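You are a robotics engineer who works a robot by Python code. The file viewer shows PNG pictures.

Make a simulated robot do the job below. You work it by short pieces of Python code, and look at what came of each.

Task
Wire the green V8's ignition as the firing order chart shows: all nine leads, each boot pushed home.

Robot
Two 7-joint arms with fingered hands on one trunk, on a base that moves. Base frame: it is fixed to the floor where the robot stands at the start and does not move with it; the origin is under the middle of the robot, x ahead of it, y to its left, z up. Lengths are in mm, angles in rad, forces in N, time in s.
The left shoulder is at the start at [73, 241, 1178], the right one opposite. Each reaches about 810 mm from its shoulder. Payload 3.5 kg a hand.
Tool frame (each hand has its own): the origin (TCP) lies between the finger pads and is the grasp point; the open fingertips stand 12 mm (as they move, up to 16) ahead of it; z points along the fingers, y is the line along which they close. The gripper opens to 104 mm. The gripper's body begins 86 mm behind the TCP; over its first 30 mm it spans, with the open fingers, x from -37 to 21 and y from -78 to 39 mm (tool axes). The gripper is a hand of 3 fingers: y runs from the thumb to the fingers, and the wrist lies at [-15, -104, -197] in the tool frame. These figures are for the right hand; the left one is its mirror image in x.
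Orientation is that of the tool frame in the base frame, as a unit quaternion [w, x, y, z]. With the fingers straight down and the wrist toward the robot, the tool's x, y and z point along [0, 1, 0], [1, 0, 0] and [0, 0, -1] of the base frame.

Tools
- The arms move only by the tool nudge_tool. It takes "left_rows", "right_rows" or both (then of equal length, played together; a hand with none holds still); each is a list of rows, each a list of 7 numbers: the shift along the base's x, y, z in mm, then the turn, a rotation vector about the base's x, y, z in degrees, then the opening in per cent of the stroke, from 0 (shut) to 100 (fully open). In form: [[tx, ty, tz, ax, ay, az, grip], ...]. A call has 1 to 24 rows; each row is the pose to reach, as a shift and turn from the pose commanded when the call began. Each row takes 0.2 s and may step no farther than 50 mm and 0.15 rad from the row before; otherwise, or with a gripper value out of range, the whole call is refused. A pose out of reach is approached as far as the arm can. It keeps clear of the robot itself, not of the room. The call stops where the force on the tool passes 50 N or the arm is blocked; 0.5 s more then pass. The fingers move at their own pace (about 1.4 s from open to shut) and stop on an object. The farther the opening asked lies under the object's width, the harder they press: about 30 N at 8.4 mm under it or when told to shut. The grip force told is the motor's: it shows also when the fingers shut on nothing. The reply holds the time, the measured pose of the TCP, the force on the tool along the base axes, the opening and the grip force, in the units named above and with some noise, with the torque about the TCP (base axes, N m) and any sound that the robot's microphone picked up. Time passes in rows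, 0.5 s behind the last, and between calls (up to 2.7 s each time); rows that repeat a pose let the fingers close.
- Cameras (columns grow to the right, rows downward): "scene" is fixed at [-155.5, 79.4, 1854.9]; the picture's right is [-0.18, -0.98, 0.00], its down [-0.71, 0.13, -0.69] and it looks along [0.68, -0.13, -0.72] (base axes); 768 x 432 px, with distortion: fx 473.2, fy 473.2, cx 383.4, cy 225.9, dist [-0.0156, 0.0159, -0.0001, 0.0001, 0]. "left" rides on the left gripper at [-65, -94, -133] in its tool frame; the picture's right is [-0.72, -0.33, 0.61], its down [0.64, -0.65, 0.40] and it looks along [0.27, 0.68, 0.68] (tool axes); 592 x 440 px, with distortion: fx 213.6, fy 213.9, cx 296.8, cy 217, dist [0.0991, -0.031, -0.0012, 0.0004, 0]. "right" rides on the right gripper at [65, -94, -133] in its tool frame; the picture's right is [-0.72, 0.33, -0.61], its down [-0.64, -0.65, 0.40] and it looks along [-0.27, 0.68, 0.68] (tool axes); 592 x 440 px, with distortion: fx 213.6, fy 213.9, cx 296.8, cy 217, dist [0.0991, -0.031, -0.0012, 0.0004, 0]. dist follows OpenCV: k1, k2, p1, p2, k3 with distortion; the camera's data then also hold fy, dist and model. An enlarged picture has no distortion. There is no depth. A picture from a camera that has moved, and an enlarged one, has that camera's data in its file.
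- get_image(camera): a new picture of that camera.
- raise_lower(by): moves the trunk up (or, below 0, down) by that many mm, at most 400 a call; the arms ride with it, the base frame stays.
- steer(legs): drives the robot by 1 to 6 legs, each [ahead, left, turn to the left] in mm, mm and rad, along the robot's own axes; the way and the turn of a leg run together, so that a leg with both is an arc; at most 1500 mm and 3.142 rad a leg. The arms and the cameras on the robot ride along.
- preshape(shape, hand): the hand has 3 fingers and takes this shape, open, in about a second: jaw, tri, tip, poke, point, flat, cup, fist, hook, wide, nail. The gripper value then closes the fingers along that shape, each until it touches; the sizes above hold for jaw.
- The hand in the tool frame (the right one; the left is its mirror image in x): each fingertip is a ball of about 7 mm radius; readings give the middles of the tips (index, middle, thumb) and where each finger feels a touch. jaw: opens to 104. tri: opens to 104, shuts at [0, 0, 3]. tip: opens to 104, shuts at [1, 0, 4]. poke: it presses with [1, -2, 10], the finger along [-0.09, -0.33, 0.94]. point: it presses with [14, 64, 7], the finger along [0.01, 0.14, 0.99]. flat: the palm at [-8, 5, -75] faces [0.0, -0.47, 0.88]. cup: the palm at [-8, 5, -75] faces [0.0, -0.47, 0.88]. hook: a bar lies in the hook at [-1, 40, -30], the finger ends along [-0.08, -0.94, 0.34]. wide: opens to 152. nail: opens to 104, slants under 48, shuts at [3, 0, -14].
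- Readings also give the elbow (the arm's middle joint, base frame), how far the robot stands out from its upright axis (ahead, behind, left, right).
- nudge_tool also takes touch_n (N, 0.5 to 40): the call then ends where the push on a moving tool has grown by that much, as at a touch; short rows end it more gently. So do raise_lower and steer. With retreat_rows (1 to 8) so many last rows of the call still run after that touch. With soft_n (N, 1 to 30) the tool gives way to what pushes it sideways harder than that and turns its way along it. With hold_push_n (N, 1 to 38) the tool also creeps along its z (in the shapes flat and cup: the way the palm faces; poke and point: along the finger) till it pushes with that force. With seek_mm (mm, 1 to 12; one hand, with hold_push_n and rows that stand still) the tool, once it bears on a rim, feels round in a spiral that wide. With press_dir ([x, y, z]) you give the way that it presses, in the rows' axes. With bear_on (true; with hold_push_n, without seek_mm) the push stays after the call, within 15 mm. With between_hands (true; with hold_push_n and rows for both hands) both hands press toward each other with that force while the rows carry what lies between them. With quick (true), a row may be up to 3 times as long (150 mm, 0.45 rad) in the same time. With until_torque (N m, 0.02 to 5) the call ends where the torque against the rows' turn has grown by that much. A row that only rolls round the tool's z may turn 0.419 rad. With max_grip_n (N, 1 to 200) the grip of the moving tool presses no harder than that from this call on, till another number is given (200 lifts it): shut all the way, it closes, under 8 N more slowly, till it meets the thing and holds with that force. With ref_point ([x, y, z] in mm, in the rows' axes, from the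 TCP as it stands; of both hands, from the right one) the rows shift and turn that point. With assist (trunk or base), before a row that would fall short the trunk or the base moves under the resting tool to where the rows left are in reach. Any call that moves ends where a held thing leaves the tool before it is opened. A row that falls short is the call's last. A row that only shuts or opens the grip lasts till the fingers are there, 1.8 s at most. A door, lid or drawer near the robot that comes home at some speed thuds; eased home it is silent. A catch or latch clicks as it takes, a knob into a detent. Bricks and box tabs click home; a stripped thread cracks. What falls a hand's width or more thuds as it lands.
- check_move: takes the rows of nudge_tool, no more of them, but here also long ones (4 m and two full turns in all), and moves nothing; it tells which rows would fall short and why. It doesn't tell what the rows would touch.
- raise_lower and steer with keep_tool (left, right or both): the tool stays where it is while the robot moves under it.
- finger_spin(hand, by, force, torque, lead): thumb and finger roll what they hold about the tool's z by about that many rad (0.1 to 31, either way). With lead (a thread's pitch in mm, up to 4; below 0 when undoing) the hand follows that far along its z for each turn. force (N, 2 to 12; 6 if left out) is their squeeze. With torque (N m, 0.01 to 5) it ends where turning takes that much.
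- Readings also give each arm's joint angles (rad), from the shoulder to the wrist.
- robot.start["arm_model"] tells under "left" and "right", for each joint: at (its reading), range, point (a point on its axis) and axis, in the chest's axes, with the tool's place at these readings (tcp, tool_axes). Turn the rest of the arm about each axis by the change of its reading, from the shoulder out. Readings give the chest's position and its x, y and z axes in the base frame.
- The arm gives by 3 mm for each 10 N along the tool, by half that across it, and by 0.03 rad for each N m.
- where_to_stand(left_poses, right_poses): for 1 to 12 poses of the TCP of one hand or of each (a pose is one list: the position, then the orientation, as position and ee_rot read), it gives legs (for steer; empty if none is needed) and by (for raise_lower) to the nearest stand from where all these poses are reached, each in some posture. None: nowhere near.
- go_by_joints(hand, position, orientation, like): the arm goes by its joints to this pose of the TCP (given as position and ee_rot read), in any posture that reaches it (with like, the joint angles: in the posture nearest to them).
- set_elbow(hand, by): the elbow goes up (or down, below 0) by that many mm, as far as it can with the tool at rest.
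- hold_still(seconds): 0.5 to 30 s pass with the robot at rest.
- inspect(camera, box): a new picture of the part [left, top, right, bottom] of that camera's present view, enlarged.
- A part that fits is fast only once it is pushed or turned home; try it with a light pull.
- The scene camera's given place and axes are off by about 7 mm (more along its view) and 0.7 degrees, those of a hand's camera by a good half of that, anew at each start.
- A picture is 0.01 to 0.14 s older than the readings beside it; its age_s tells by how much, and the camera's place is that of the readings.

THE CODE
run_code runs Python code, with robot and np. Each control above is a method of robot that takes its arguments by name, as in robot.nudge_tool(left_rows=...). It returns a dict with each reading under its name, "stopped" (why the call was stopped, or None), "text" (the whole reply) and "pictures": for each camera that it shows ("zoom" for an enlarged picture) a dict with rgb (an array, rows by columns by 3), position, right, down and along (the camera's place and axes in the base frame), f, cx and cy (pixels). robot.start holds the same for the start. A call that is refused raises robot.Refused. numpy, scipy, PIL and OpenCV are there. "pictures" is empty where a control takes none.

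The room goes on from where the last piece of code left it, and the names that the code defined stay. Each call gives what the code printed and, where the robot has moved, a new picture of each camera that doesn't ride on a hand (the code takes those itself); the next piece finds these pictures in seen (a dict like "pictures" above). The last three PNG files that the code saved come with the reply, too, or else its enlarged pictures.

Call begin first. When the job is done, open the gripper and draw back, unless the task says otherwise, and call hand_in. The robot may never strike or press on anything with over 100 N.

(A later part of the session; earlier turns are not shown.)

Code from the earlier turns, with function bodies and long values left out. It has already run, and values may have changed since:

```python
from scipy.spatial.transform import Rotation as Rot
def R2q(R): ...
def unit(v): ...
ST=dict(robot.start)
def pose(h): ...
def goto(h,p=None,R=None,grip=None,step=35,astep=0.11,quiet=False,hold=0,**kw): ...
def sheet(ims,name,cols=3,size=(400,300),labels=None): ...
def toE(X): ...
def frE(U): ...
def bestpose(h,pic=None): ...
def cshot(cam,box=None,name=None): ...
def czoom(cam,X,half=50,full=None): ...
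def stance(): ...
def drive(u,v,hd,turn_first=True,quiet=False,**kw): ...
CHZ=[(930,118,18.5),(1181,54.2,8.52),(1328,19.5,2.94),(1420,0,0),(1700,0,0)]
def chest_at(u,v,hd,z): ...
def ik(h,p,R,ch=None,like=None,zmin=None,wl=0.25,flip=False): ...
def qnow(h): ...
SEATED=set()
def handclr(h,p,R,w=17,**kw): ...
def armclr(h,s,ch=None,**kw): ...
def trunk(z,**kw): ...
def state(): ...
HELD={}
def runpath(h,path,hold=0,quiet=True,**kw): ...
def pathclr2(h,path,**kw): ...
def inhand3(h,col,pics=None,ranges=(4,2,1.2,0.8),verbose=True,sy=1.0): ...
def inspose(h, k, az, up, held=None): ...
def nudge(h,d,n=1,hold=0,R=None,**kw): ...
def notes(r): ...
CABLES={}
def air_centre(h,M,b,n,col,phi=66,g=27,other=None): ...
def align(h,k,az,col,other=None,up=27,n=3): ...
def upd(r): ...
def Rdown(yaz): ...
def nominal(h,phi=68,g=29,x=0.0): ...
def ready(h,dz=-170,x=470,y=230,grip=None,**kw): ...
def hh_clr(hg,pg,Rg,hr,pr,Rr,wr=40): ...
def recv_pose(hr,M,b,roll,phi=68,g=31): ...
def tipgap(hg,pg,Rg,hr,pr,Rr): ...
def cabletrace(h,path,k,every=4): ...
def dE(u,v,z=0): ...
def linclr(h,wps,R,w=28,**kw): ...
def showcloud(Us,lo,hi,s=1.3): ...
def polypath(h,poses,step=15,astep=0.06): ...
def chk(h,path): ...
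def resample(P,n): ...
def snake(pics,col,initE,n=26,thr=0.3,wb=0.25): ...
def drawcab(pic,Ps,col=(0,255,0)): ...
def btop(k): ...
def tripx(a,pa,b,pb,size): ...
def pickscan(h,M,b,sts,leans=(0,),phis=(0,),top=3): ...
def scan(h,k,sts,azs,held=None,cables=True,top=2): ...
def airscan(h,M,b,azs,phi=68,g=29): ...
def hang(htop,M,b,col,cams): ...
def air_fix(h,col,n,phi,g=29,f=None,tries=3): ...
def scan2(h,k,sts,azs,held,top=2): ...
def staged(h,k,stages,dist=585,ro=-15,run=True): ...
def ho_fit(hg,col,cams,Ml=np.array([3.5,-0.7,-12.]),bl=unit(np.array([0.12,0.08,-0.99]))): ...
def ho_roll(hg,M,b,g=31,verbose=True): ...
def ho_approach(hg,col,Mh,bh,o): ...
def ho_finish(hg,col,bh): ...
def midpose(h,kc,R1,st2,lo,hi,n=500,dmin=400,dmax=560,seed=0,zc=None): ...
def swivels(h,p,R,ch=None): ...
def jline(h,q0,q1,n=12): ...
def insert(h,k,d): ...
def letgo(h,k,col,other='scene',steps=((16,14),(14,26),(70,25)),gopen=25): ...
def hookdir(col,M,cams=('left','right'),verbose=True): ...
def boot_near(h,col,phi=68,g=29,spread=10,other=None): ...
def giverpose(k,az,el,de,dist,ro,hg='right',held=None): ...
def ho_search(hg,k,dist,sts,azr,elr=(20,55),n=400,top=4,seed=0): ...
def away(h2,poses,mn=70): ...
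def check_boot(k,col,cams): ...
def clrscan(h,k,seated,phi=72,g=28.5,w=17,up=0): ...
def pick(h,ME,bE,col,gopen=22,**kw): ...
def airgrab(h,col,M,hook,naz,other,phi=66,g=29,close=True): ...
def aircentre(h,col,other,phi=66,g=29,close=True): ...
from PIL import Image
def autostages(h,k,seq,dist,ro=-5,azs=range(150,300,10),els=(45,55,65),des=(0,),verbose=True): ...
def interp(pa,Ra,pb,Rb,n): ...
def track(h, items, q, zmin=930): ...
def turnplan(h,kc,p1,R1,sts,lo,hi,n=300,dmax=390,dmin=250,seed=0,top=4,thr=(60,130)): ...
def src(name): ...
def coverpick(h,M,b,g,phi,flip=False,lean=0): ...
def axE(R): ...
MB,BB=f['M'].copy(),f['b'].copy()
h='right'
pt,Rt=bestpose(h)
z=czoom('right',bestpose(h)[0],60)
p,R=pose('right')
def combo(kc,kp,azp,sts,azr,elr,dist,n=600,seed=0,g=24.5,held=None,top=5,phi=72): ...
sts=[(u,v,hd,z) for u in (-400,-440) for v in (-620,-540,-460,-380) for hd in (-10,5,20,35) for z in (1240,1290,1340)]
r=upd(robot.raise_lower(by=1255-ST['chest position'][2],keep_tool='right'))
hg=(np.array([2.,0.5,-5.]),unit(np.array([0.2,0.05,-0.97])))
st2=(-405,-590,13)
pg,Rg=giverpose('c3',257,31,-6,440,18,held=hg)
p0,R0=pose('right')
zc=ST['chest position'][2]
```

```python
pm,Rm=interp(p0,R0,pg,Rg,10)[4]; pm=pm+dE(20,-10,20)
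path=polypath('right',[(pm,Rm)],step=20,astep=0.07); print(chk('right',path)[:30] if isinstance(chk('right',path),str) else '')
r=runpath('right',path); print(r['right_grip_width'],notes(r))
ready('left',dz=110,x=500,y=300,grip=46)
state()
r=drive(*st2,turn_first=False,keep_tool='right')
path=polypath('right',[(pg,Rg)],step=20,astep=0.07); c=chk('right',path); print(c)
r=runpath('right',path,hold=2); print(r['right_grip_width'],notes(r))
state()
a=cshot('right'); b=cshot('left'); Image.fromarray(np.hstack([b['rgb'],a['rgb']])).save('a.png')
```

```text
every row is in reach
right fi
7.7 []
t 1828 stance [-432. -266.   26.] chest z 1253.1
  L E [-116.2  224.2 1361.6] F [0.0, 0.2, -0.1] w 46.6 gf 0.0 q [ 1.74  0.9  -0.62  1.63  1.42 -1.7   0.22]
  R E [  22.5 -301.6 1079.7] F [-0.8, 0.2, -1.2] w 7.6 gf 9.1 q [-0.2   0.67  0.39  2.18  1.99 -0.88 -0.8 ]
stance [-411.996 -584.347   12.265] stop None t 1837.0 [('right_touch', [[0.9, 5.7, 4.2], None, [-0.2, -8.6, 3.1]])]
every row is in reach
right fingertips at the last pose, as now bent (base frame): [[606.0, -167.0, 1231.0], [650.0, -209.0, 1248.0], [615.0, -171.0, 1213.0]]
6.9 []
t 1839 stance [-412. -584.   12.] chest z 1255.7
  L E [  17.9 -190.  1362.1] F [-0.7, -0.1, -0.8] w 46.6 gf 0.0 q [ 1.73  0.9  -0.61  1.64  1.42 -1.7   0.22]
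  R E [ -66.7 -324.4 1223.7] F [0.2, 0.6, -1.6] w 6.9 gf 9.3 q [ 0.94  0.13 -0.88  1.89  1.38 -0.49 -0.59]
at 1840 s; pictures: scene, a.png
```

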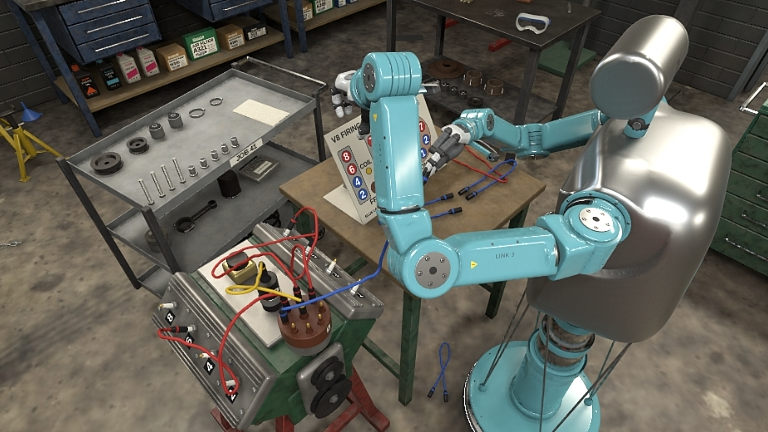

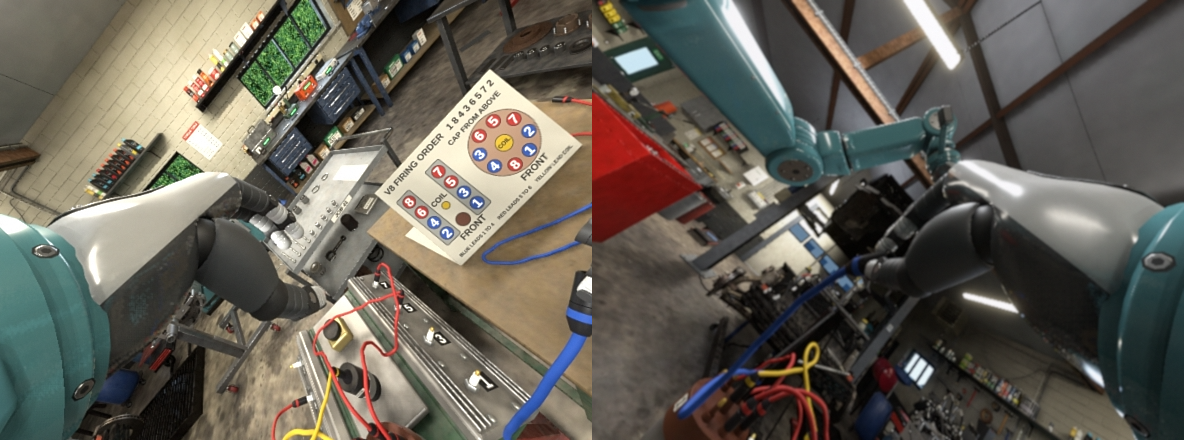

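```python
print(ST['right_touch'])
f=ho_fit('right','blue',('right',),np.array([-3.,0.3,-3.]),unit(np.array([-0.45,0.05,-0.9])))
z=czoom('right',bestpose('right')[0],60); z2=czoom('left',bestpose('right')[0],80)
sheet(f['ims']+[Image.fromarray(z['rgb']),Image.fromarray(z2['rgb'])],'a.png',cols=3,size=(560,440))
```

```text
[[1.5, 6.6, 2.7], None, [0.9, -9.7, 2.8]]
  held [-5.5  0.4 -4. ] [-0.27  0.15 -0.95] E [ -61.5 -326.6 1227.3] [ 0.23 -0.77  0.59] edges 41 45
at 1845 s; pictures: a.png
```

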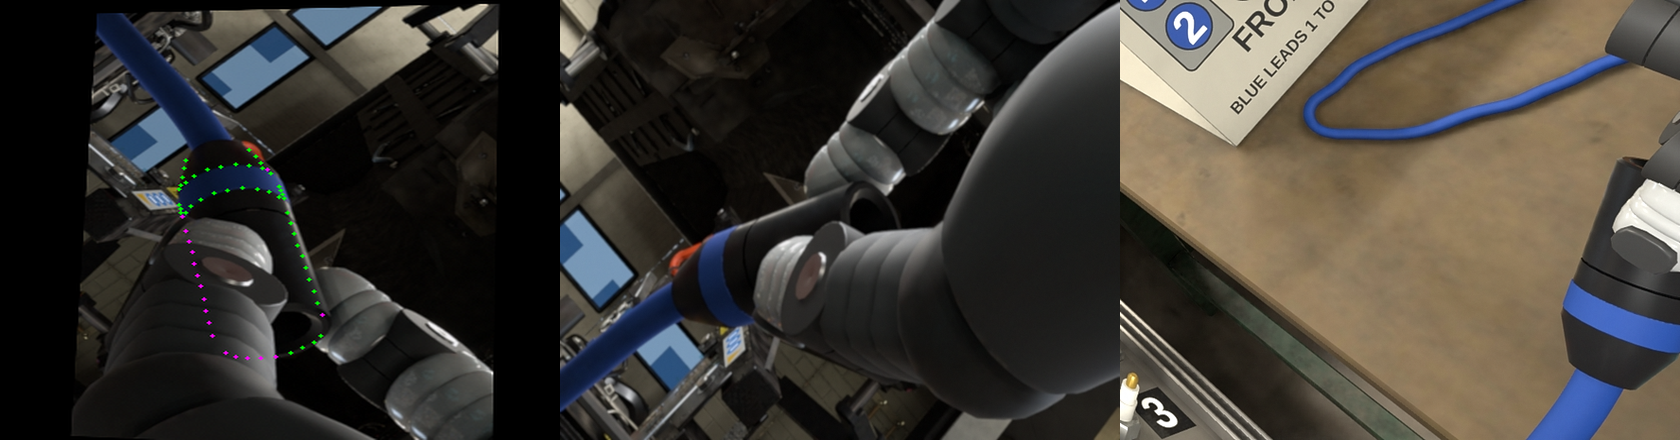

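```python
f=ho_fit('right','blue',('right','left'),np.array([-1.5,0.3,-4.5]),unit(np.array([-0.3,0.12,-0.95])))
Mh,bh=f['M'],f['b']
o=ho_roll('right',Mh,bh,g=25)
A=btop('c3'); B=toE(Mh-45*bh); bE_=(toE(Mh+bh*100)-toE(Mh))/100
pics=[cshot(c) for c in ('right','scene')]
init=np.array([A,A+[-15,-40,25],[-70,-150,1070],B-bE_*70,B])
S=snake(pics,'blue',init)
sheet([drawcab(p,[S]) for p in pics]+f['ims'],'a.png',cols=4,size=(480,360))
print(src('air_approach'))
```

```text
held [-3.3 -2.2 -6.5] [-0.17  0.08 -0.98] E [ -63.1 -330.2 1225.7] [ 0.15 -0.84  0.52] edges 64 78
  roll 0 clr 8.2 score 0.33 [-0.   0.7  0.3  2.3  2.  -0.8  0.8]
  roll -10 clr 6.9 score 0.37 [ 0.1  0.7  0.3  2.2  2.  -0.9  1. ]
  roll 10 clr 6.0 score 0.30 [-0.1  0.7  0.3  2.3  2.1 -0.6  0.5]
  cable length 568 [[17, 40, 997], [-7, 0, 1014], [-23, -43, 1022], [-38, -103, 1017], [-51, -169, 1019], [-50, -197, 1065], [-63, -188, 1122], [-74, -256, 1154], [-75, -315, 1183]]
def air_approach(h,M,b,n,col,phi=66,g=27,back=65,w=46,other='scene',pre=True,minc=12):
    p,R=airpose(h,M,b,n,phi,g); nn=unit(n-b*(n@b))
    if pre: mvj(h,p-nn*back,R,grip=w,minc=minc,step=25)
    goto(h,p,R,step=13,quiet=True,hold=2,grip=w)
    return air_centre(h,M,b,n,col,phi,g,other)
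at 1846 s; pictures: a.png
```

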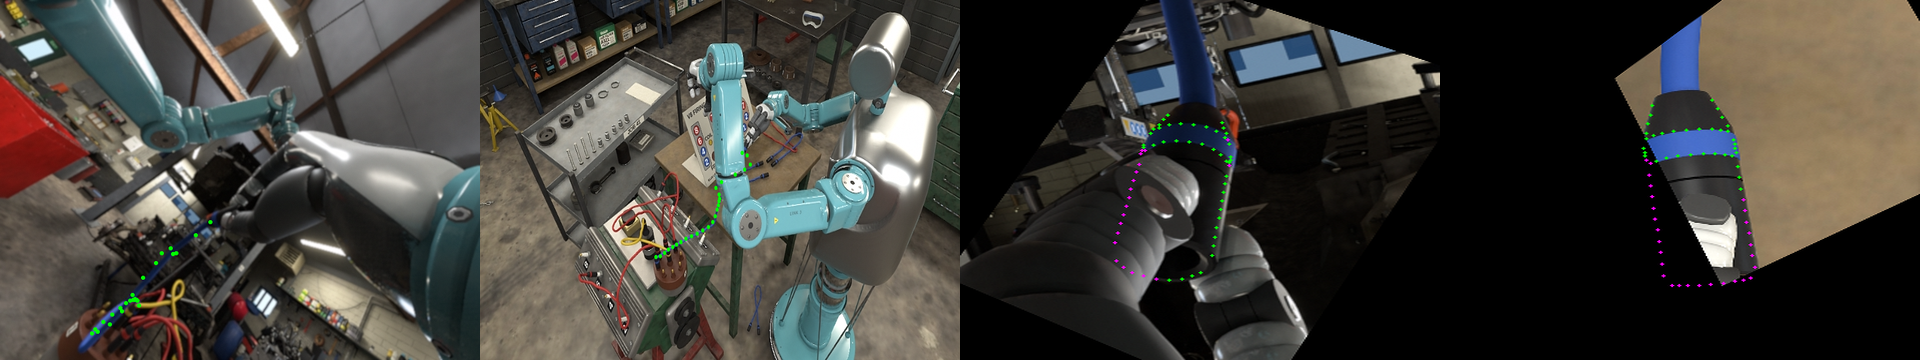

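```python
CABLES['up']=resample(np.array([frE(x) for x in [A,[-7,0,1014],[-38,-103,1025],[-52,-165,1050],[-62,-215,1120],B]]),26)
f=ho_approach('right','blue',Mh,bh,o)
f=air_centre('left',f['M'],f['b'],o[4],'blue',68,25,other='right')
state(); print(ST['right_touch'],ST['left_touch'])
pl,Rl=bestpose('left'); pr,Rr=bestpose('right'); print('hh',hh_clr('right',pr,Rr,'left',pl,Rl,10), tipgap('right',pr,Rr,'left',pl,Rl))
```

```text
[]
boot at E [ -62.8 -329.9 1225. ] axis E [ 0.175 -0.829  0.531] edges 70 75
  centring error [-0.5  0.4 -1.1] axis [-0.388  0.009  0.922] edges 77 85
  centring error [-2.9  0.4  4.5] axis [-0.389  0.006  0.921] edges 78 86
  centring error [-0.9 -0.2  2.1] axis [-0.399 -0.004  0.917] edges 80 87
  centring error [-0.3 -1.4 -0.7] axis [-0.407 -0.011  0.913] edges 79 87
t 1855 stance [-412. -584.   12.] chest z 1255.1
  L E [ -66.1 -307.3 1210.4] F [-0.2, -0.1, 0.0] w 46.6 gf 0.1 q [-0.04  0.72  0.3   2.26  1.98 -0.73  0.83]
  R E [ -66.5 -324.2 1222.8] F [-0.4, 0.8, -0.1] w 9.6 gf 9.2 q [ 0.94  0.13 -0.88  1.89  1.38 -0.49 -0.59]
[[0.8, 5.6, 3.1], None, [0.9, -9.8, 3.6]] None
hh 5.993627242116758 6.939583704243532
at 1855 s; pictures: scene, 2942_zoom.png, 2945_zoom.png, 2947_zoom.png
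```

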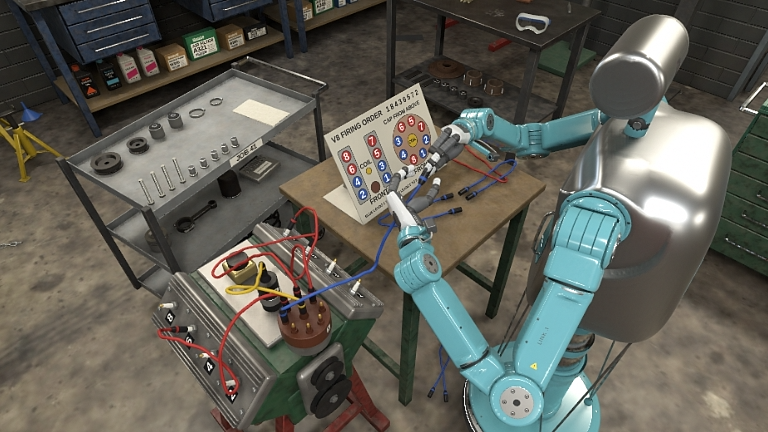

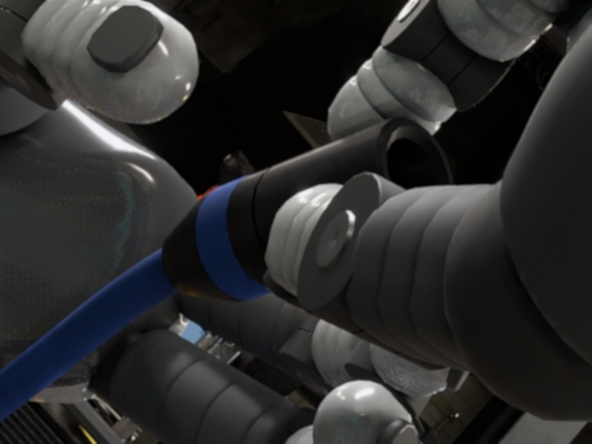

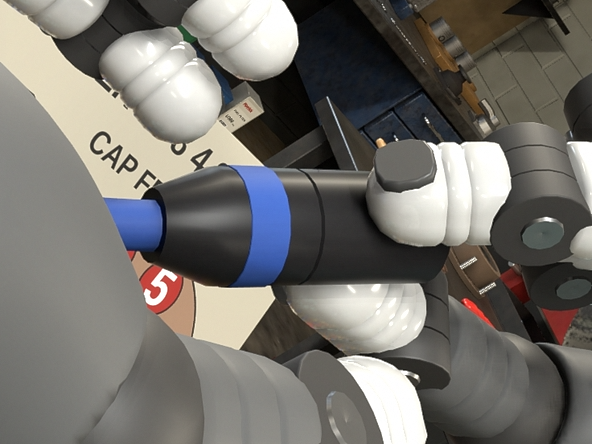

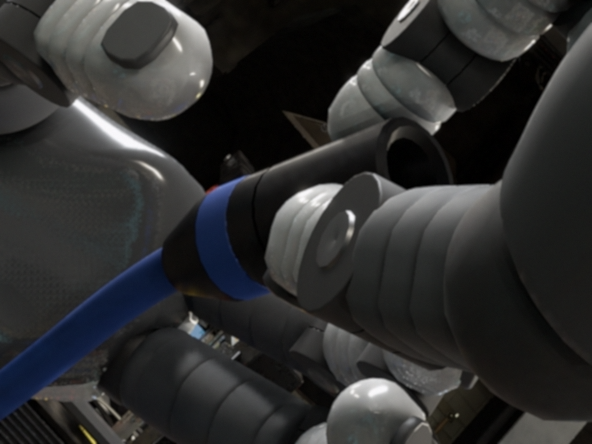

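```python
CABLES.pop('up',None)
HELD['left']=nominal('left',68,25)
k='p3'; az=278
p1,R1=inspose('left',k,az,50); p1=p1+dE(0,5,15)
stc=tuple(np.r_[stance(),ST['chest position'][2]])
out=turnplan('left','c3',p1,R1,[stc],(0,-300,1000),(140,-180,1180),n=500,dmax=345,thr=(50,110),top=6)
for o_ in out[:3]:
    path=polypath('left',[(o_[4],o_[5]),(p1,R1)],step=20,astep=0.1)
    print(len(path),pathclr2('left',path)); cabletrace('left',path,'c3',every=5)
```

```text
[0.44 0.44 0.19 0.64] [  89. -268. 1007.] z [ 0.09 -0.5  -0.86] x [ 0.64  0.69 -0.33] [-411.996 -584.347   12.265 1255.1  ] [ 0.7  0.6 -0.3  1.4  1.6 -1.3 -0.6] [ 1.2  0.4 -1.2  1.3  0.8 -1.3 -1.1]
[0.44 0.44 0.19 0.92] [ 113. -233. 1052.] z [-0.01 -0.12 -0.99] x [ 0.36  0.93 -0.12] [-411.996 -584.347   12.265 1255.1  ] [ 1.1  0.7 -0.6  1.5  1.2 -1.4 -0.1] [ 1.2  0.4 -1.2  1.3  0.8 -1.3 -1.1]
[0.44 0.44 0.25 0.92] [ 136. -240. 1136.] z [ 0.1   0.17 -0.98] x [0.44 0.88 0.2 ] [-411.996 -584.347   12.265 1255.1  ] [ 1.3  0.6 -0.7  1.5  1.  -1.5 -0.1] [ 1.2  0.4 -1.2  1.3  0.8 -1.3 -1.1]
[0.44 0.44 0.19 0.73] [ 123. -193. 1009.] z [ 0.08 -0.4  -0.91] x [ 0.44  0.84 -0.32] [-411.996 -584.347   12.265 1255.1  ] [ 1.   0.7 -0.5  1.2  1.6 -1.2 -0.5] [ 1.2  0.4 -1.2  1.3  0.8 -1.3 -1.1]
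[0.44 0.44 0.16 0.73] [  46. -232. 1118.] z [ 0.2  -0.5  -0.84] x [ 0.57  0.76 -0.32] [-411.996 -584.347   12.265 1255.1  ] [ 0.7  0.7 -0.   1.7  1.5 -1.4 -0.3] [ 1.2  0.4 -1.2  1.3  0.8 -1.3 -1.1]
[0.44 0.44 0.21 0.96] [ 126. -193. 1157.] z [ 0.   -0.39 -0.92] x [ 0.03  0.92 -0.39] [-411.996 -584.347   12.265 1255.1  ] [ 1.2  0.6 -0.4  1.3  1.2 -1.6  0.2] [ 1.2  0.4 -1.2  1.3  0.8 -1.3 -1.1]
32 (np.float64(17.428779314245304), np.float64(14.965942229465966))
   0 [ -56. -305. 1197.] d 404 dir [ 0.42  0.29 -0.86] clr [179. 175.]
   5 [  -4. -291. 1129.] d 357 dir [ 0.63 -0.08 -0.77] clr [124. 114.]
   10 [  48. -278. 1062.] d 326 dir [ 0.65 -0.46 -0.61] clr [102.  54.]
   15 [  92. -266. 1001.] d 315 dir [ 0.5  -0.75 -0.42] clr [89. 17.]
   20 [ 108. -260.  971.] d 315 dir [ 0.28 -0.95 -0.13] clr [107.  37.]
   25 [ 124. -254.  940.] d 318 dir [-0.02 -0.99  0.11] clr [86. 79.]
   30 [ 140. -248.  910.] d 325 dir [-0.34 -0.9   0.27] clr [ 57. 129.]
   31 [ 144. -247.  904.] d 327 dir [-0.41 -0.87  0.28] clr [ 51. 123.]
33 (np.float64(52.77109879227152), np.float64(14.272411738364976))
   0 [ -56. -303. 1201.] d 404 dir [ 0.44  0.31 -0.84] clr [181. 177.]
   5 [  -3. -281. 1154.] d 357 dir [ 0.75  0.02 -0.66] clr [135. 127.]
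   10 [  50. -259. 1108.] d 320 dir [ 0.89 -0.3  -0.34] clr [117. 104.]
   15 [ 103. -237. 1061.] d 297 dir [ 0.81 -0.59  0.01] clr [98. 91.]
   20 [ 121. -236. 1015.] d 295 dir [ 0.51 -0.83  0.2 ] clr [98. 82.]
   25 [ 130. -240.  969.] d 304 dir [ 0.13 -0.95  0.3 ] clr [82. 93.]
   30 [ 140. -245.  922.] d 319 dir [-0.26 -0.92  0.31] clr [ 66. 123.]
   32 [ 144. -247.  904.] d 327 dir [-0.41 -0.87  0.28] clr [ 51. 123.]
35 (np.float64(52.77109879227152), np.float64(9.727546751385027))
   0 [ -56. -304. 1207.] d 409 dir [ 0.45  0.31 -0.84] clr [185. 181.]
   5 [  -8. -288. 1189.] d 380 dir [ 0.79  0.02 -0.62] clr [166. 158.]
   10 [  40. -272. 1171.] d 357 dir [ 0.93 -0.28 -0.24] clr [172. 162.]
   15 [  88. -256. 1153.] d 341 dir [ 0.83 -0.53  0.19] clr [151. 176.]
   20 [ 136. -240. 1136.] d 333 dir [ 0.49 -0.7   0.51] clr [130. 184.]
   25 [ 139. -242. 1053.] d 312 dir [ 0.18 -0.85  0.49] clr [111. 138.]
   30 [ 141. -245.  970.] d 312 dir [-0.16 -0.91  0.39] clr [ 79. 121.]
   34 [ 144. -247.  904.] d 327 dir [-0.41 -0.87  0.28] clr [ 51. 123.]
at 1855 s; pictures: none, as the robot has not moved
```

```python
o_=out[1]
ok=ho_finish('right','blue',bh)
print(ST['left_grip_width'],ST['left_touch'],HELD['left'])
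if ST['left_grip_width']>5 and ST['right_grip_width']>20:
    p,R=pose('right'); goto('right',p+dE(20,-170,90),R,quiet=True,step=40)
    r=nudge('left',[0,0,0],hold=1,max_grip_n=16); print('w',r['left_grip_width'],r['left_grip_force'],ST['left_touch'])
    path=polypath('left',[(o_[4],o_[5])],step=20,astep=0.1); print(pathclr2('left',path))
    r=runpath('left',path); print(notes(r),'w',r['left_grip_width'],r['left_grip_force'],ST['left_touch'])
    f=inhand3('left','blue',ranges=(7,4,2,1.2,0.8))
    a=cshot('left'); Image.fromarray(a['rgb']).save('a.png')
    if f['n']>25 and HELD['left'][1][2]>0.8 and not r['stopped']:
        p1,R1=inspose('left',k,az,48); p1=p1+dE(0,4,10)
        path=polypath('left',[(p1,R1)],step=18,astep=0.09); print(pathclr2('left',path))
        r=runpath('left',path); print(notes(r),'w',r['left_grip_width'],r['left_grip_force'],ST['left_touch'])
        f=inhand3('left','blue',ranges=(7,4,2,1.2,0.8))
        b=cshot('left'); Image.fromarray(np.hstack([a['rgb'],b['rgb']])).save('a.png')
state()
```

```text
5N 8.0 [[-5.7, 6.6, 6.4], [6.3, 7.4, 2.8], [-0.2, -8.1, 3.6]] []
  12N 8.7 12.0 [[-6.6, 7.4, 5.3], [5.8, 7.4, 1.4], [0.1, -8.0, 2.9]] []
  left mouth [-9.9 -2.  24.4] axis [-0.375 -0.074  0.924] held at s=23.5 c [-1.1 -0.2  2.7] edges 32 37 moved 2.9 mm 4.2 deg
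[]
  left mouth [-11.4  -1.   24.2] axis [-0.417 -0.058  0.907] held at s=23.8 c [-1.5  0.4  2.7] edges 63 74 moved 1.8 mm 2.8 deg
8.6 [[-6.5, 6.6, 4.7], [5.6, 6.9, 1.7], [-0.2, -7.4, 3.1]] (array([-11.422,  -0.986,  24.217]), array([-0.417, -0.058,  0.907]))
w 6.9 15.7 [[-4.4, 6.9, 5.3], [7.1, 7.3, 1.5], [1.5, -6.5, 3.5]]
(np.float64(88.58400280103675), np.float64(253.07826825382517))
[] w 7.4 15.7 [[-5.2, 5.7, 3.2], [8.4, 5.6, 2.8], [0.4, -8.2, 3.4]]
  left mouth [-9.6  0.6 23.3] axis [-0.399  0.08   0.913] held at s=22.7 c [-0.5 -1.2  2.5] edges 36 38 moved 2.6 mm 8.0 deg
(np.float64(41.92040137185392), np.float64(264.9683465536612))
[] w 6.6 15.9 [[-5.3, 4.5, 5.2], [7.9, 7.0, 3.0], [0.4, -6.8, 3.6]]
  left mouth [-7.7  2.9 24.3] axis [-0.316  0.153  0.936] held at s=22.3 c [-0.6 -0.5  3.3] edges 32 34 moved 3.2 mm 6.5 deg
t 1874 stance [-412. -584.   12.] chest z 1255.3
  L E [ 143.1 -246.3  894.5] F [0.4, 0.0, -0.5] w 6.6 gf 15.9 q [ 1.16  0.4  -1.29  1.25  0.7  -1.29 -1.08]
  R E [ -37.5 -541.4 1340.7] F [-0.7, 0.8, 0.0] w 29.0 gf 0.1 q [ 1.01  0.64 -0.39  2.17  1.96 -0.74 -0.52]
at 1875 s; pictures: scene, a.png
```

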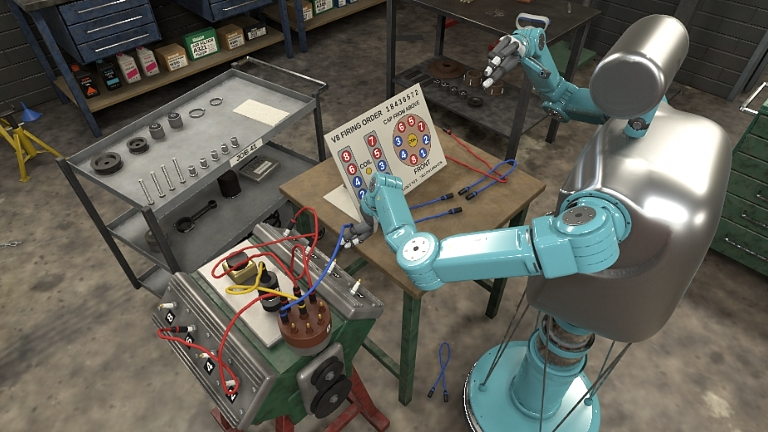

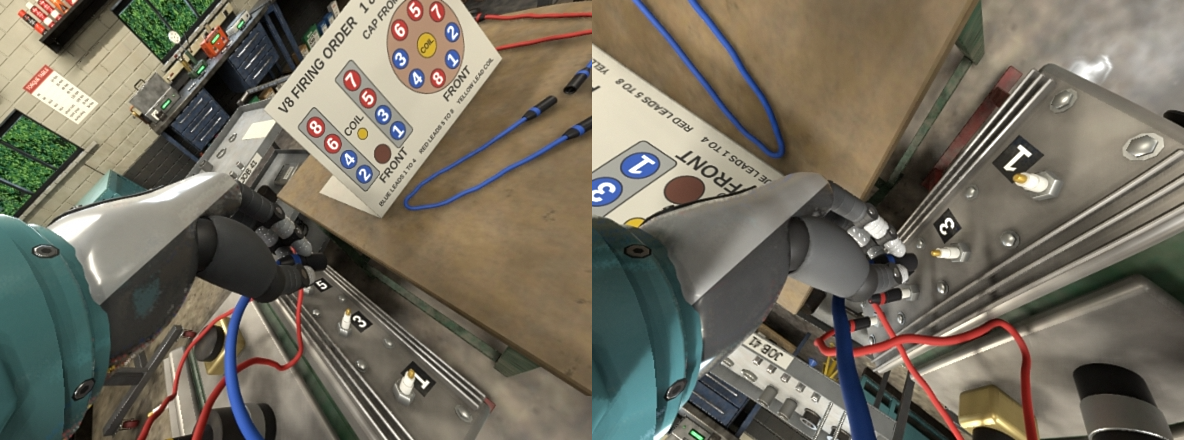

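```python
p1,R1=inspose('left',k,az,34)
r=goto('left',p1,R1,quiet=True,step=10,astep=0.06,hold=1)
f,d,ok=align('left',k,az,'blue','scene')
print(ok,d,ST['left_grip_width'])
if ok:
    snap,up,F0=insert('left',k,d)
```

```text
register ['p3'] [-0.22  0.28  0.13]
  register ['p1', 'p3'] [-0.45 -0.17 -0.33]
  left mouth [-6.9  4.5 27.1] axis [-0.329  0.135  0.935] held at s=25.2 c [1.4 1.1 3.6] edges 60 67 moved 3.3 mm 1.3 deg
  lateral [ 1.5  0.8 -0.1] up 30.4 tilt 1.2
  register ['p3'] [ 0.79 -0.18  0.18]
  register ['p1', 'p3'] [-0.48 -0.09 -0.39]
  left mouth [-6.7  4.9 27.6] axis [-0.328  0.138  0.935] held at s=26.1 c [1.9 1.3 3.2] edges 55 65 moved 0.7 mm 0.2 deg
  lateral [ 1.8  0.6 -0.5] up 26.2 tilt 1.0
  register [] [0. 0. 0.]
  register ['p1', 'p3'] [-0.5  -0.07 -0.4 ]
  left mouth [-6.6  5.2 28.2] axis [-0.334  0.133  0.933] held at s=26.5 c [2.2 1.7 3.5] edges 55 66 moved 0.6 mm 0.5 deg
  lateral [ 1.  -0.6 -1. ] up 26.3 tilt 1.5
False [0. 0. 0.] 6.5
at 1878 s; pictures: scene, 2987_zoom.png, 2989_zoom.png, 2991_zoom.png
```

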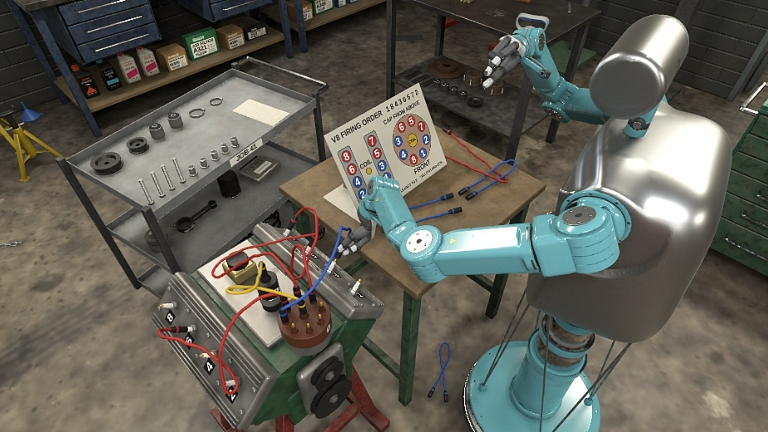

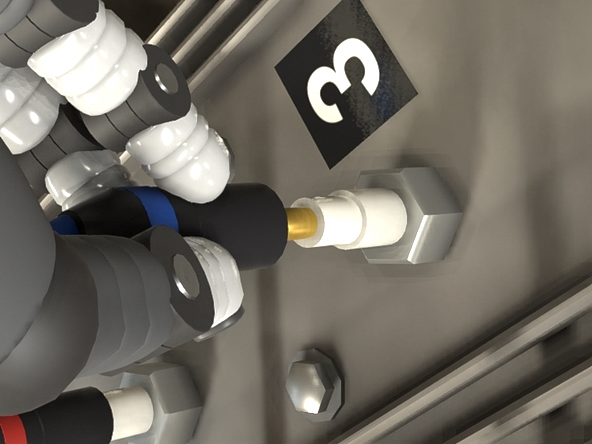

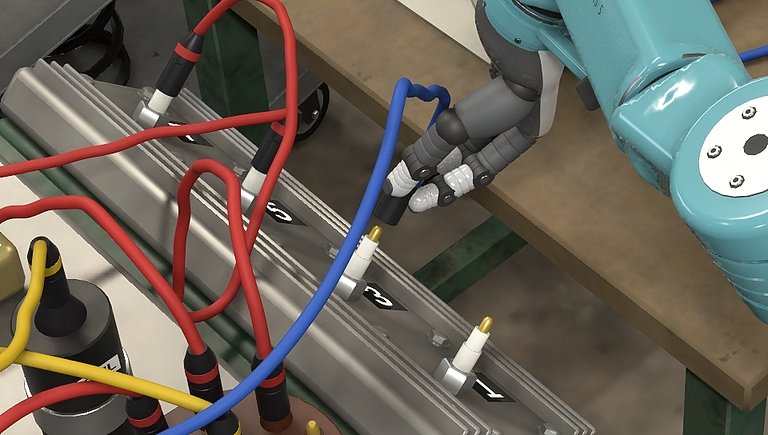

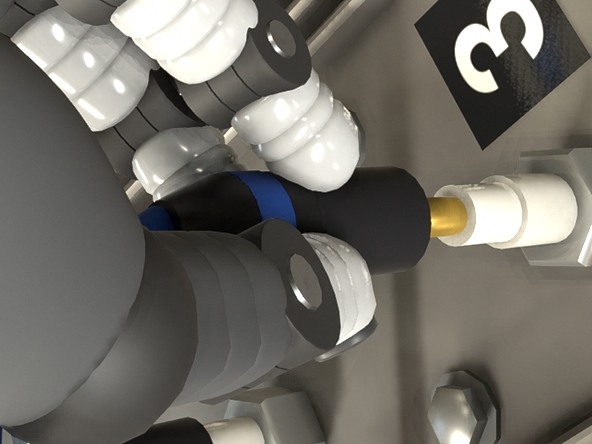

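```python
f,d,ok=align('left',k,az,'blue','scene',n=2)
print(ok,d,ST['left_grip_width'])
snap,up,F0=insert('left',k,d)
```

```text
register [] [0. 0. 0.]
  register ['p1', 'p3'] [-0.5  -0.06 -0.41]
  left mouth [-6.7  4.6 27.1] axis [-0.321  0.141  0.936] held at s=25.2 c [1.4 1.1 3.6] edges 58 66 moved 1.2 mm 0.9 deg
  lateral [-1.7  0.4  1.3] up 27.8 tilt 0.6
  register [] [0. 0. 0.]
  register ['p1', 'p3'] [-0.5  -0.07 -0.41]
  left mouth [-6.4  5.2 28. ] axis [-0.325  0.138  0.936] held at s=25.8 c [2.  1.6 3.9] edges 56 65 moved 1.1 mm 0.3 deg
  lateral [-0.1  0.2  0.2] up 27.2 tilt 0.8
True [0. 0. 0.] 6.5
  up 15.7 lat [-0.  -0.8 -0.7] Fax -0.2 Flat [-0.5 -0.   0.2] w 6.5  []
  up 11.1 lat [-0.2 -0.9 -0.7] Fax -0.4 Flat [-0.1 -0.1 -0. ] w 6.5  []
  up 8.0 lat [ 0.6 -1.1 -1.3] Fax 2.4 Flat [-0.3  0.5  0.6] w 6.6  []
  up 7.0 lat [0.7 0.6 0.1] Fax 5.1 Flat [-0.6  0.4  0.7] w 6.7  []
  grip 5.8 19.3 [[-6.4, 4.9, 5.6], [6.6, 7.4, 3.1], [-0.4, -6.4, 3.1]]
  up 3.9 lat [ 0.6 -0.6 -0.8] Fax 8.1 Flat [-1.2 -0.   0.6] w 5.7  []
  up 3.4 lat [ 1.6  0.1 -0.8] Fax 12.0 Flat [-1.4 -0.6  0.3] w 5.7  []
  up 2.6 lat [ 1.7 -0.8 -1.6] Fax 15.3 Flat [-1.   0.   0.6] w 5.7  []
  HEARD snap
  up -2.4 lat [ 2.  -0.4 -1.5] Fax 13.0 Flat [ 0.  -0.2 -0.1] w 5.6  [('heard', 'snap')]
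   [[-5.3, 6.0, 4.9], [7.9, 7.2, 3.3], [-0.2, -6.5, 2.6]] 18.8
snap True
t 1890 stance [-412. -584.   12.] chest z 1254.5
  L E [ 140.9 -214.5  853.2] F [5.8, -1.7, 0.2] w 5.4 gf 18.8 q [ 1.13  0.34 -1.31  1.04  0.67 -1.23 -1.11]
  R E [ -36.3 -540.5 1341.4] F [0.0, -0.5, -0.6] w 29.0 gf 0.0 q [ 1.01  0.64 -0.39  2.17  1.96 -0.74 -0.52]
at 1890 s; pictures: scene, a.png
```

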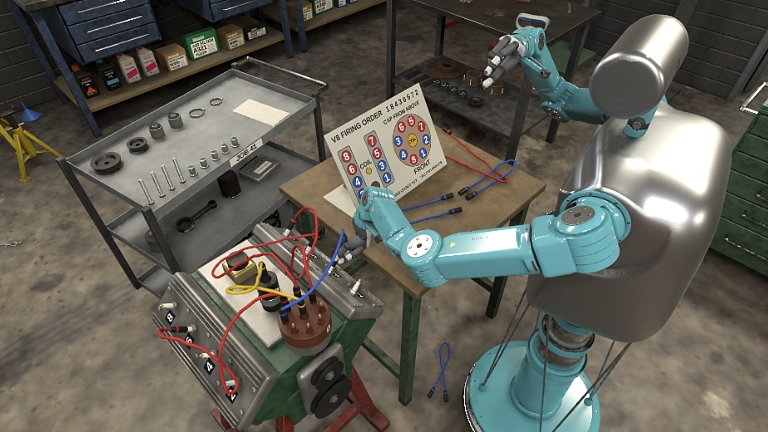

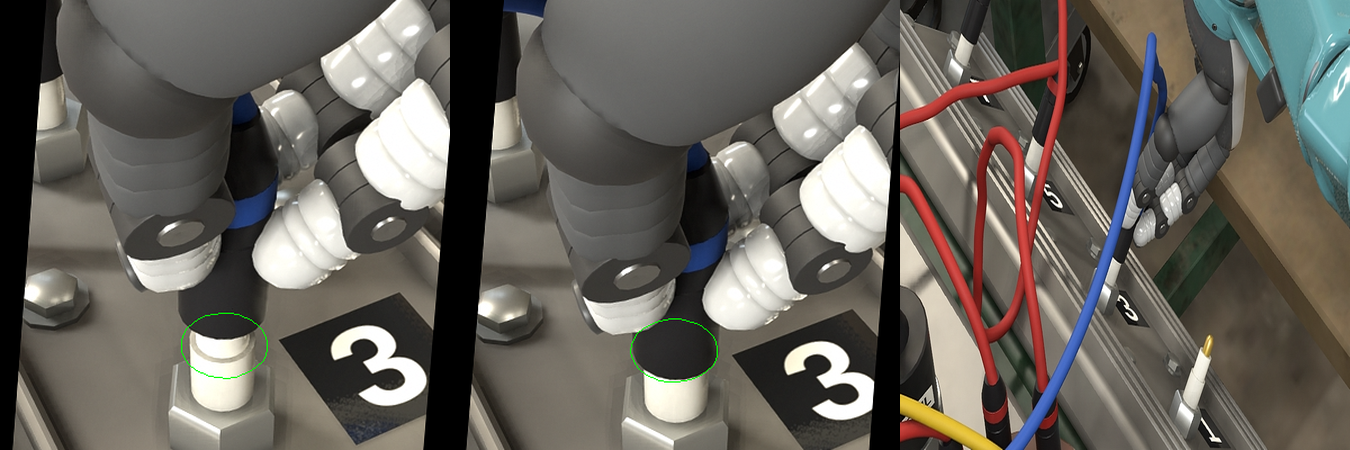

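```python
r=letgo('left',k,'blue','scene')
print(SEATED); state()
z1=czoom('scene',frE([60,-100,930]),half=100); a=cshot('left')
sheet([Image.fromarray(z1['rgb']),Image.fromarray(a['rgb'])],'a.png',cols=2,size=(800,560))
```

```text
standing: up -0.1 tilt [ 3.1  0.3 -1.3] edges 86 93
  way out [[34.0, 64.0], [36.0, 69.0], [40.0, 75.0]]
  [] [0.3, 0.6, 0.0]   [] [-0.8, -0.5, 0.5]   [] [0.1, -0.1, -0.5] 
{'p7', 'c5', 'c3', 'coil', 'p5', 'c7', 'p6', 'cc', 'p3', 'c6'}
t 1896 stance [-412. -584.   12.] chest z 1254.7
  L E [  85.2 -307.5  901.9] F [0.1, -0.1, -0.5] w 26.8 gf 0.0 q [ 1.11  0.35 -1.32  1.49  0.61 -1.57 -0.84]
  R E [ -37.4 -541.6 1340.2] F [0.2, 0.8, -0.1] w 29.0 gf 0.1 q [ 1.01  0.64 -0.39  2.17  1.96 -0.74 -0.52]
at 1896 s; pictures: scene, a.png
```

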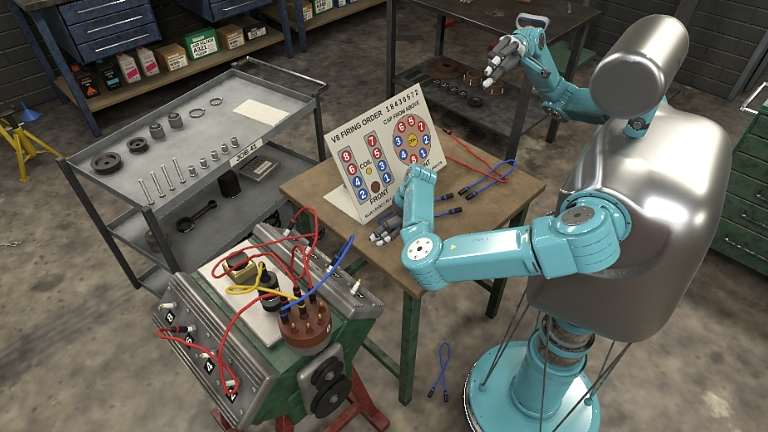

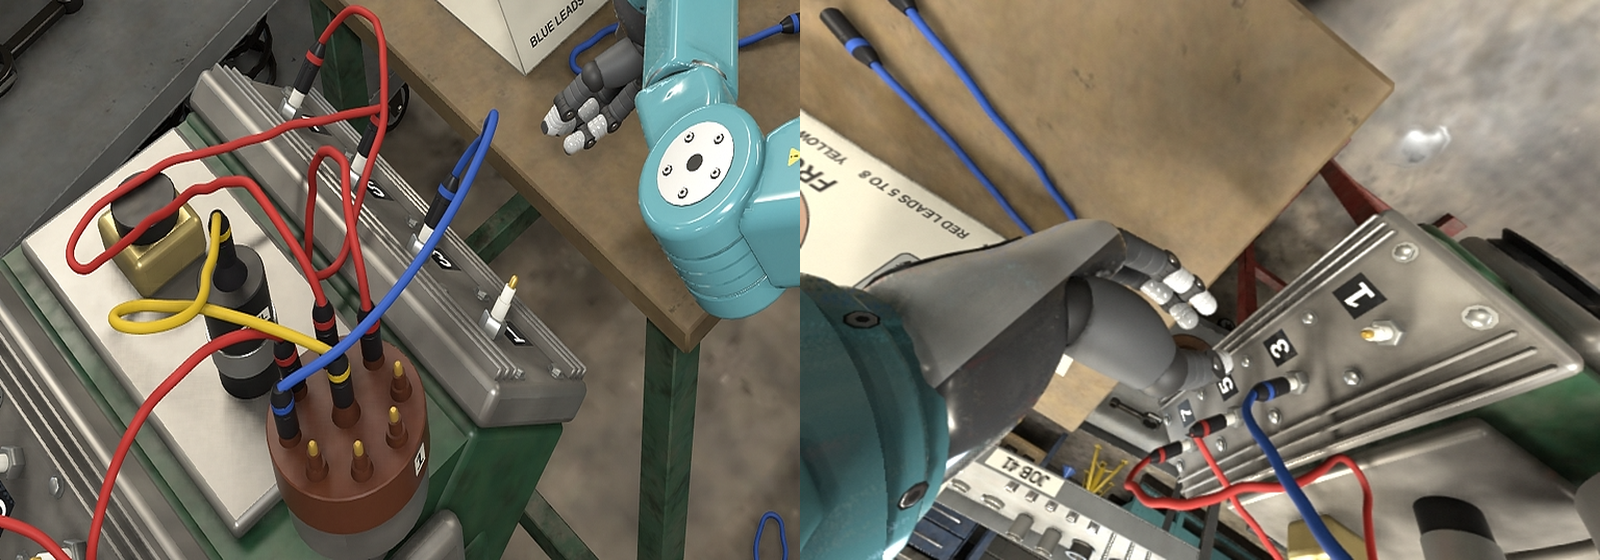

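```python
p,R=pose('left'); goto('left',p+dE(-40,-60,110),R,quiet=True)
a=cshot('left'); s=cshot('scene')
S=snake([a,s,z1],'blue',np.array([btop('c3'),[25,0,1030],[50,-80,1045],[90,-180,1030],[130,-270,980],[140,-275,925],btop('p3')]))
CABLES['3']=S
sheet([drawcab(p,[S]) for p in (a,z1)],'a.png',cols=2,size=(800,560))
for yaz in (0,):
    for z in (12,60,150,300):
        p=frE([-110,-450,z]); R=Rdown(0)
        r=robot.where_to_stand(right_poses=[list(map(float,np.r_[p,R2q(R)]))])
        print(z,r['text'][:300])
print(CHZ)
```

```text
cable length 451 [[17, 40, 997], [31, -49, 975], [55, -144, 988], [54, -186, 1008], [52, -199, 1017], [58, -199, 1008], [73, -206, 981], [97, -233, 946], [134, -235, 889]]
12 legs: None
by: None
60 legs: None
by: None
150 legs: None
by: None
300 legs: [[0.0, 225.0, 0.0]]
by: -300.0
[(930, 118, 18.5), (1181, 54.2, 8.52), (1328, 19.5, 2.94), (1420, 0, 0), (1700, 0, 0)]
at 1898 s; pictures: scene, a.png
```

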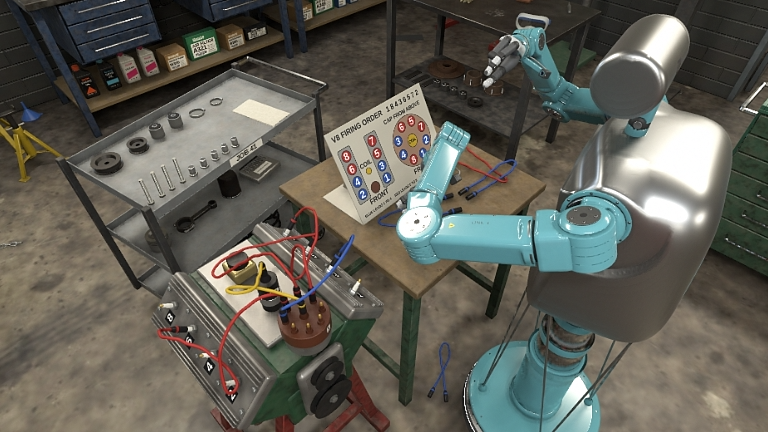

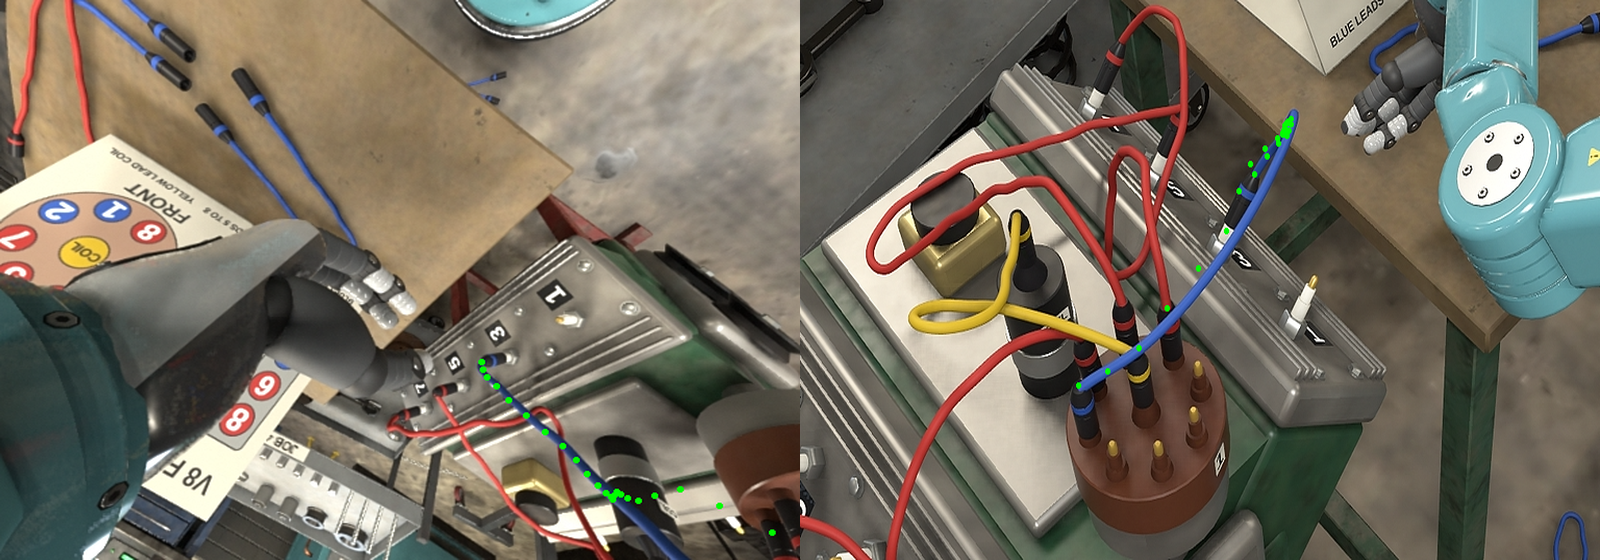

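```python
CABLES['3']=np.array([frE(x) for x in [btop('c3'),[15,0,1015],[22,-60,1020],[45,-140,1015],[70,-215,1010],[95,-250,985],[125,-255,920],btop('p3')]])
CABLES['y']=np.array([frE(x) for x in [[0,0,1010],[30,25,1020],[70,70,1020],[100,120,1010],[120,110,1000],[120,60,1010],[145,10,1030],[150,0,1000]]])
am=robot.start['arm_model']['right']
for j in (am['joints'] if isinstance(am,dict) and 'joints' in am else am): print(j if not isinstance(am,dict) else (j,))
print(str(am)[:1500])
for tilt in (0,14,28,40):
    res=[]
    for z in (250,200,150,120,90,60,30):
        p=frE([-110,-450,z]); R=Rdown(0)
        R=R@Rot.from_rotvec([np.radians(tilt),0,0]).as_matrix()
        r=robot.where_to_stand(right_poses=[list(map(float,np.r_[p,R2q(R)]))])
        res.append((z,r.get('by')))
    print(tilt,np.round(R@np.array([15,104,197])),res)
```

```text
('at',)
('range',)
('point',)
('axis',)
('slides',)
('tcp',)
('tool_axes',)
{'at': [1.20306, 0.63024, -0.81594, 2.33473, 0.81716, -2.0101, 1.16745], 'range': [[-1.15192, 2.96706], [-0.40143, 2.56563], [-2.56563, 2.56563], [0.03491, 2.51327], [-2.86234, 2.86234], [-2.00713, 2.00713], [-3.00197, 3.00197]], 'point': [[20.0, -173.5, 0.0], [20.0, -240.5, 0.0], [88.2, -293.8, -26.3], [266.0, -401.4, -73.7], [289.6, -327.7, -21.0], [279.3, -170.1, 83.4], [318.6, -170.1, 44.8]], 'axis': [[0.0, -1.0, 0.0], [-0.3595, 0.0, -0.9331], [0.7539, -0.5893, -0.2905], [-0.1149, -0.5535, 0.8249], [-0.0543, 0.8326, 0.5512], [0.6447, -0.3923, 0.6561], [0.7132, -0.0002, -0.7009]], 'slides': [False, False, False, False, False, False, False], 'tcp': [411.8, -155.1, -96.3], 'tool_axes': [[0.0, 1.0, -0.0004], [0.989, 0.0001, 0.1478], [0.1478, -0.0003, -0.989]]}
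0 [  78.   70. -197.] [(250, -300.0), (200, -300.0), (150, None), (120, None), (90, None), (60, None), (30, None)]
14 [  36.   42. -216.] [(250, -300.0), (200, -300.0), (150, None), (120, None), (90, None), (60, None), (30, None)]
28 [  -9.   12. -223.] [(250, -300.0), (200, -300.0), (150, None), (120, None), (90, None), (60, None), (30, None)]
40 [ -47.  -14. -218.] [(250, -300.0), (200, -300.0), (150, None), (120, None), (90, None), (60, None), (30, None)]
at 1898 s; pictures: scene
```

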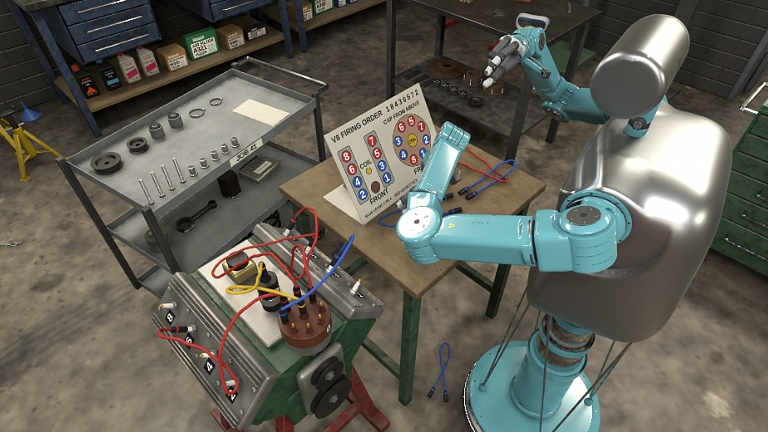

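```python
trunk(1330)
ready('right',dz=-120,x=420,y=300,grip=30)
p,R=pose('left'); goto('left',p+dE(-30,0,120),R,quiet=True)
drive(-800,-560,0)
ready('left',dz=-120,x=450,y=230,grip=30)
state()
for i in range(3):
    r=upd(robot.raise_lower(by=-250)); print(r['stopped'],ST['chest position'][2]); print(r['text'][:200])
    if r['stopped']: break
state(); print({kk:ST[kk] for kk in ST if 'chest' in kk})
```

```text
stance [-801.748 -562.012    0.233] stop None t 1907.0 []
t 1911 stance [-802. -562.    0.] chest z 1322.1
  L E [-355.4 -331.3 1206.9] F [1.0, 0.0, 0.3] w 29.9 gf 0.1 q [ 1.31  1.28 -1.02  2.31  1.15 -1.06  0.66]
  R E [-382.  -858.1 1213.7] F [-0.2, -0.4, 0.1] w 30.5 gf 0.0 q [ 0.34  1.32  0.07  2.32  1.34 -1.15  0.36]
None 1073.1
time_s: 1914.6
left_position: [389.0, -329.5, 937.1]
left_ee_rot: [0.076, 0.643, 0.758, 0.073]
left_contact_force: [0.1, -0.5, -1.3]
left_wrist_torque: [0.0, 0.02, -0.01]
left_grip_width: 29.9
left_gr
None 905.6
time_s: 1917.3
left_position: [417.1, -310.2, 694.6]
left_ee_rot: [0.047, 0.642, 0.765, -0.032]
left_contact_force: [0.3, -0.1, 0.1]
left_wrist_torque: [0.0, -0.01, 0.0]
left_grip_width: 29.9
left_gri
None 905.1
time_s: 1917.9
left_position: [418.2, -309.8, 694.2]
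left_ee_rot: [0.047, 0.642, 0.765, -0.033]
left_contact_force: [-0.4, -0.2, -0.6]
left_wrist_torque: [-0.04, 0.01, 0.01]
left_grip_width: 29.9
left
t 1918 stance [-802. -562.    0.] chest z 905.1
  L E [-304.5 -330.7  694.2] F [-0.4, -0.2, -0.6] w 29.9 gf 0.1 q [ 0.91  1.29 -0.36  2.51  1.17 -1.23  0.67]
  R E [-332.7 -858.7  714.7] F [0.6, 0.5, 0.4] w 30.5 gf 0.0 q [ 0.19  1.14  0.57  2.51  1.4  -1.38  0.34]
{'chest position': [279.7, -682.0, 905.1], 'chest axes': [[0.7297, 0.4928, -0.474], [-0.5597, 0.8287, 0.0], [0.3928, 0.2653, 0.8805]]}
at 1918 s; pictures: scene
```

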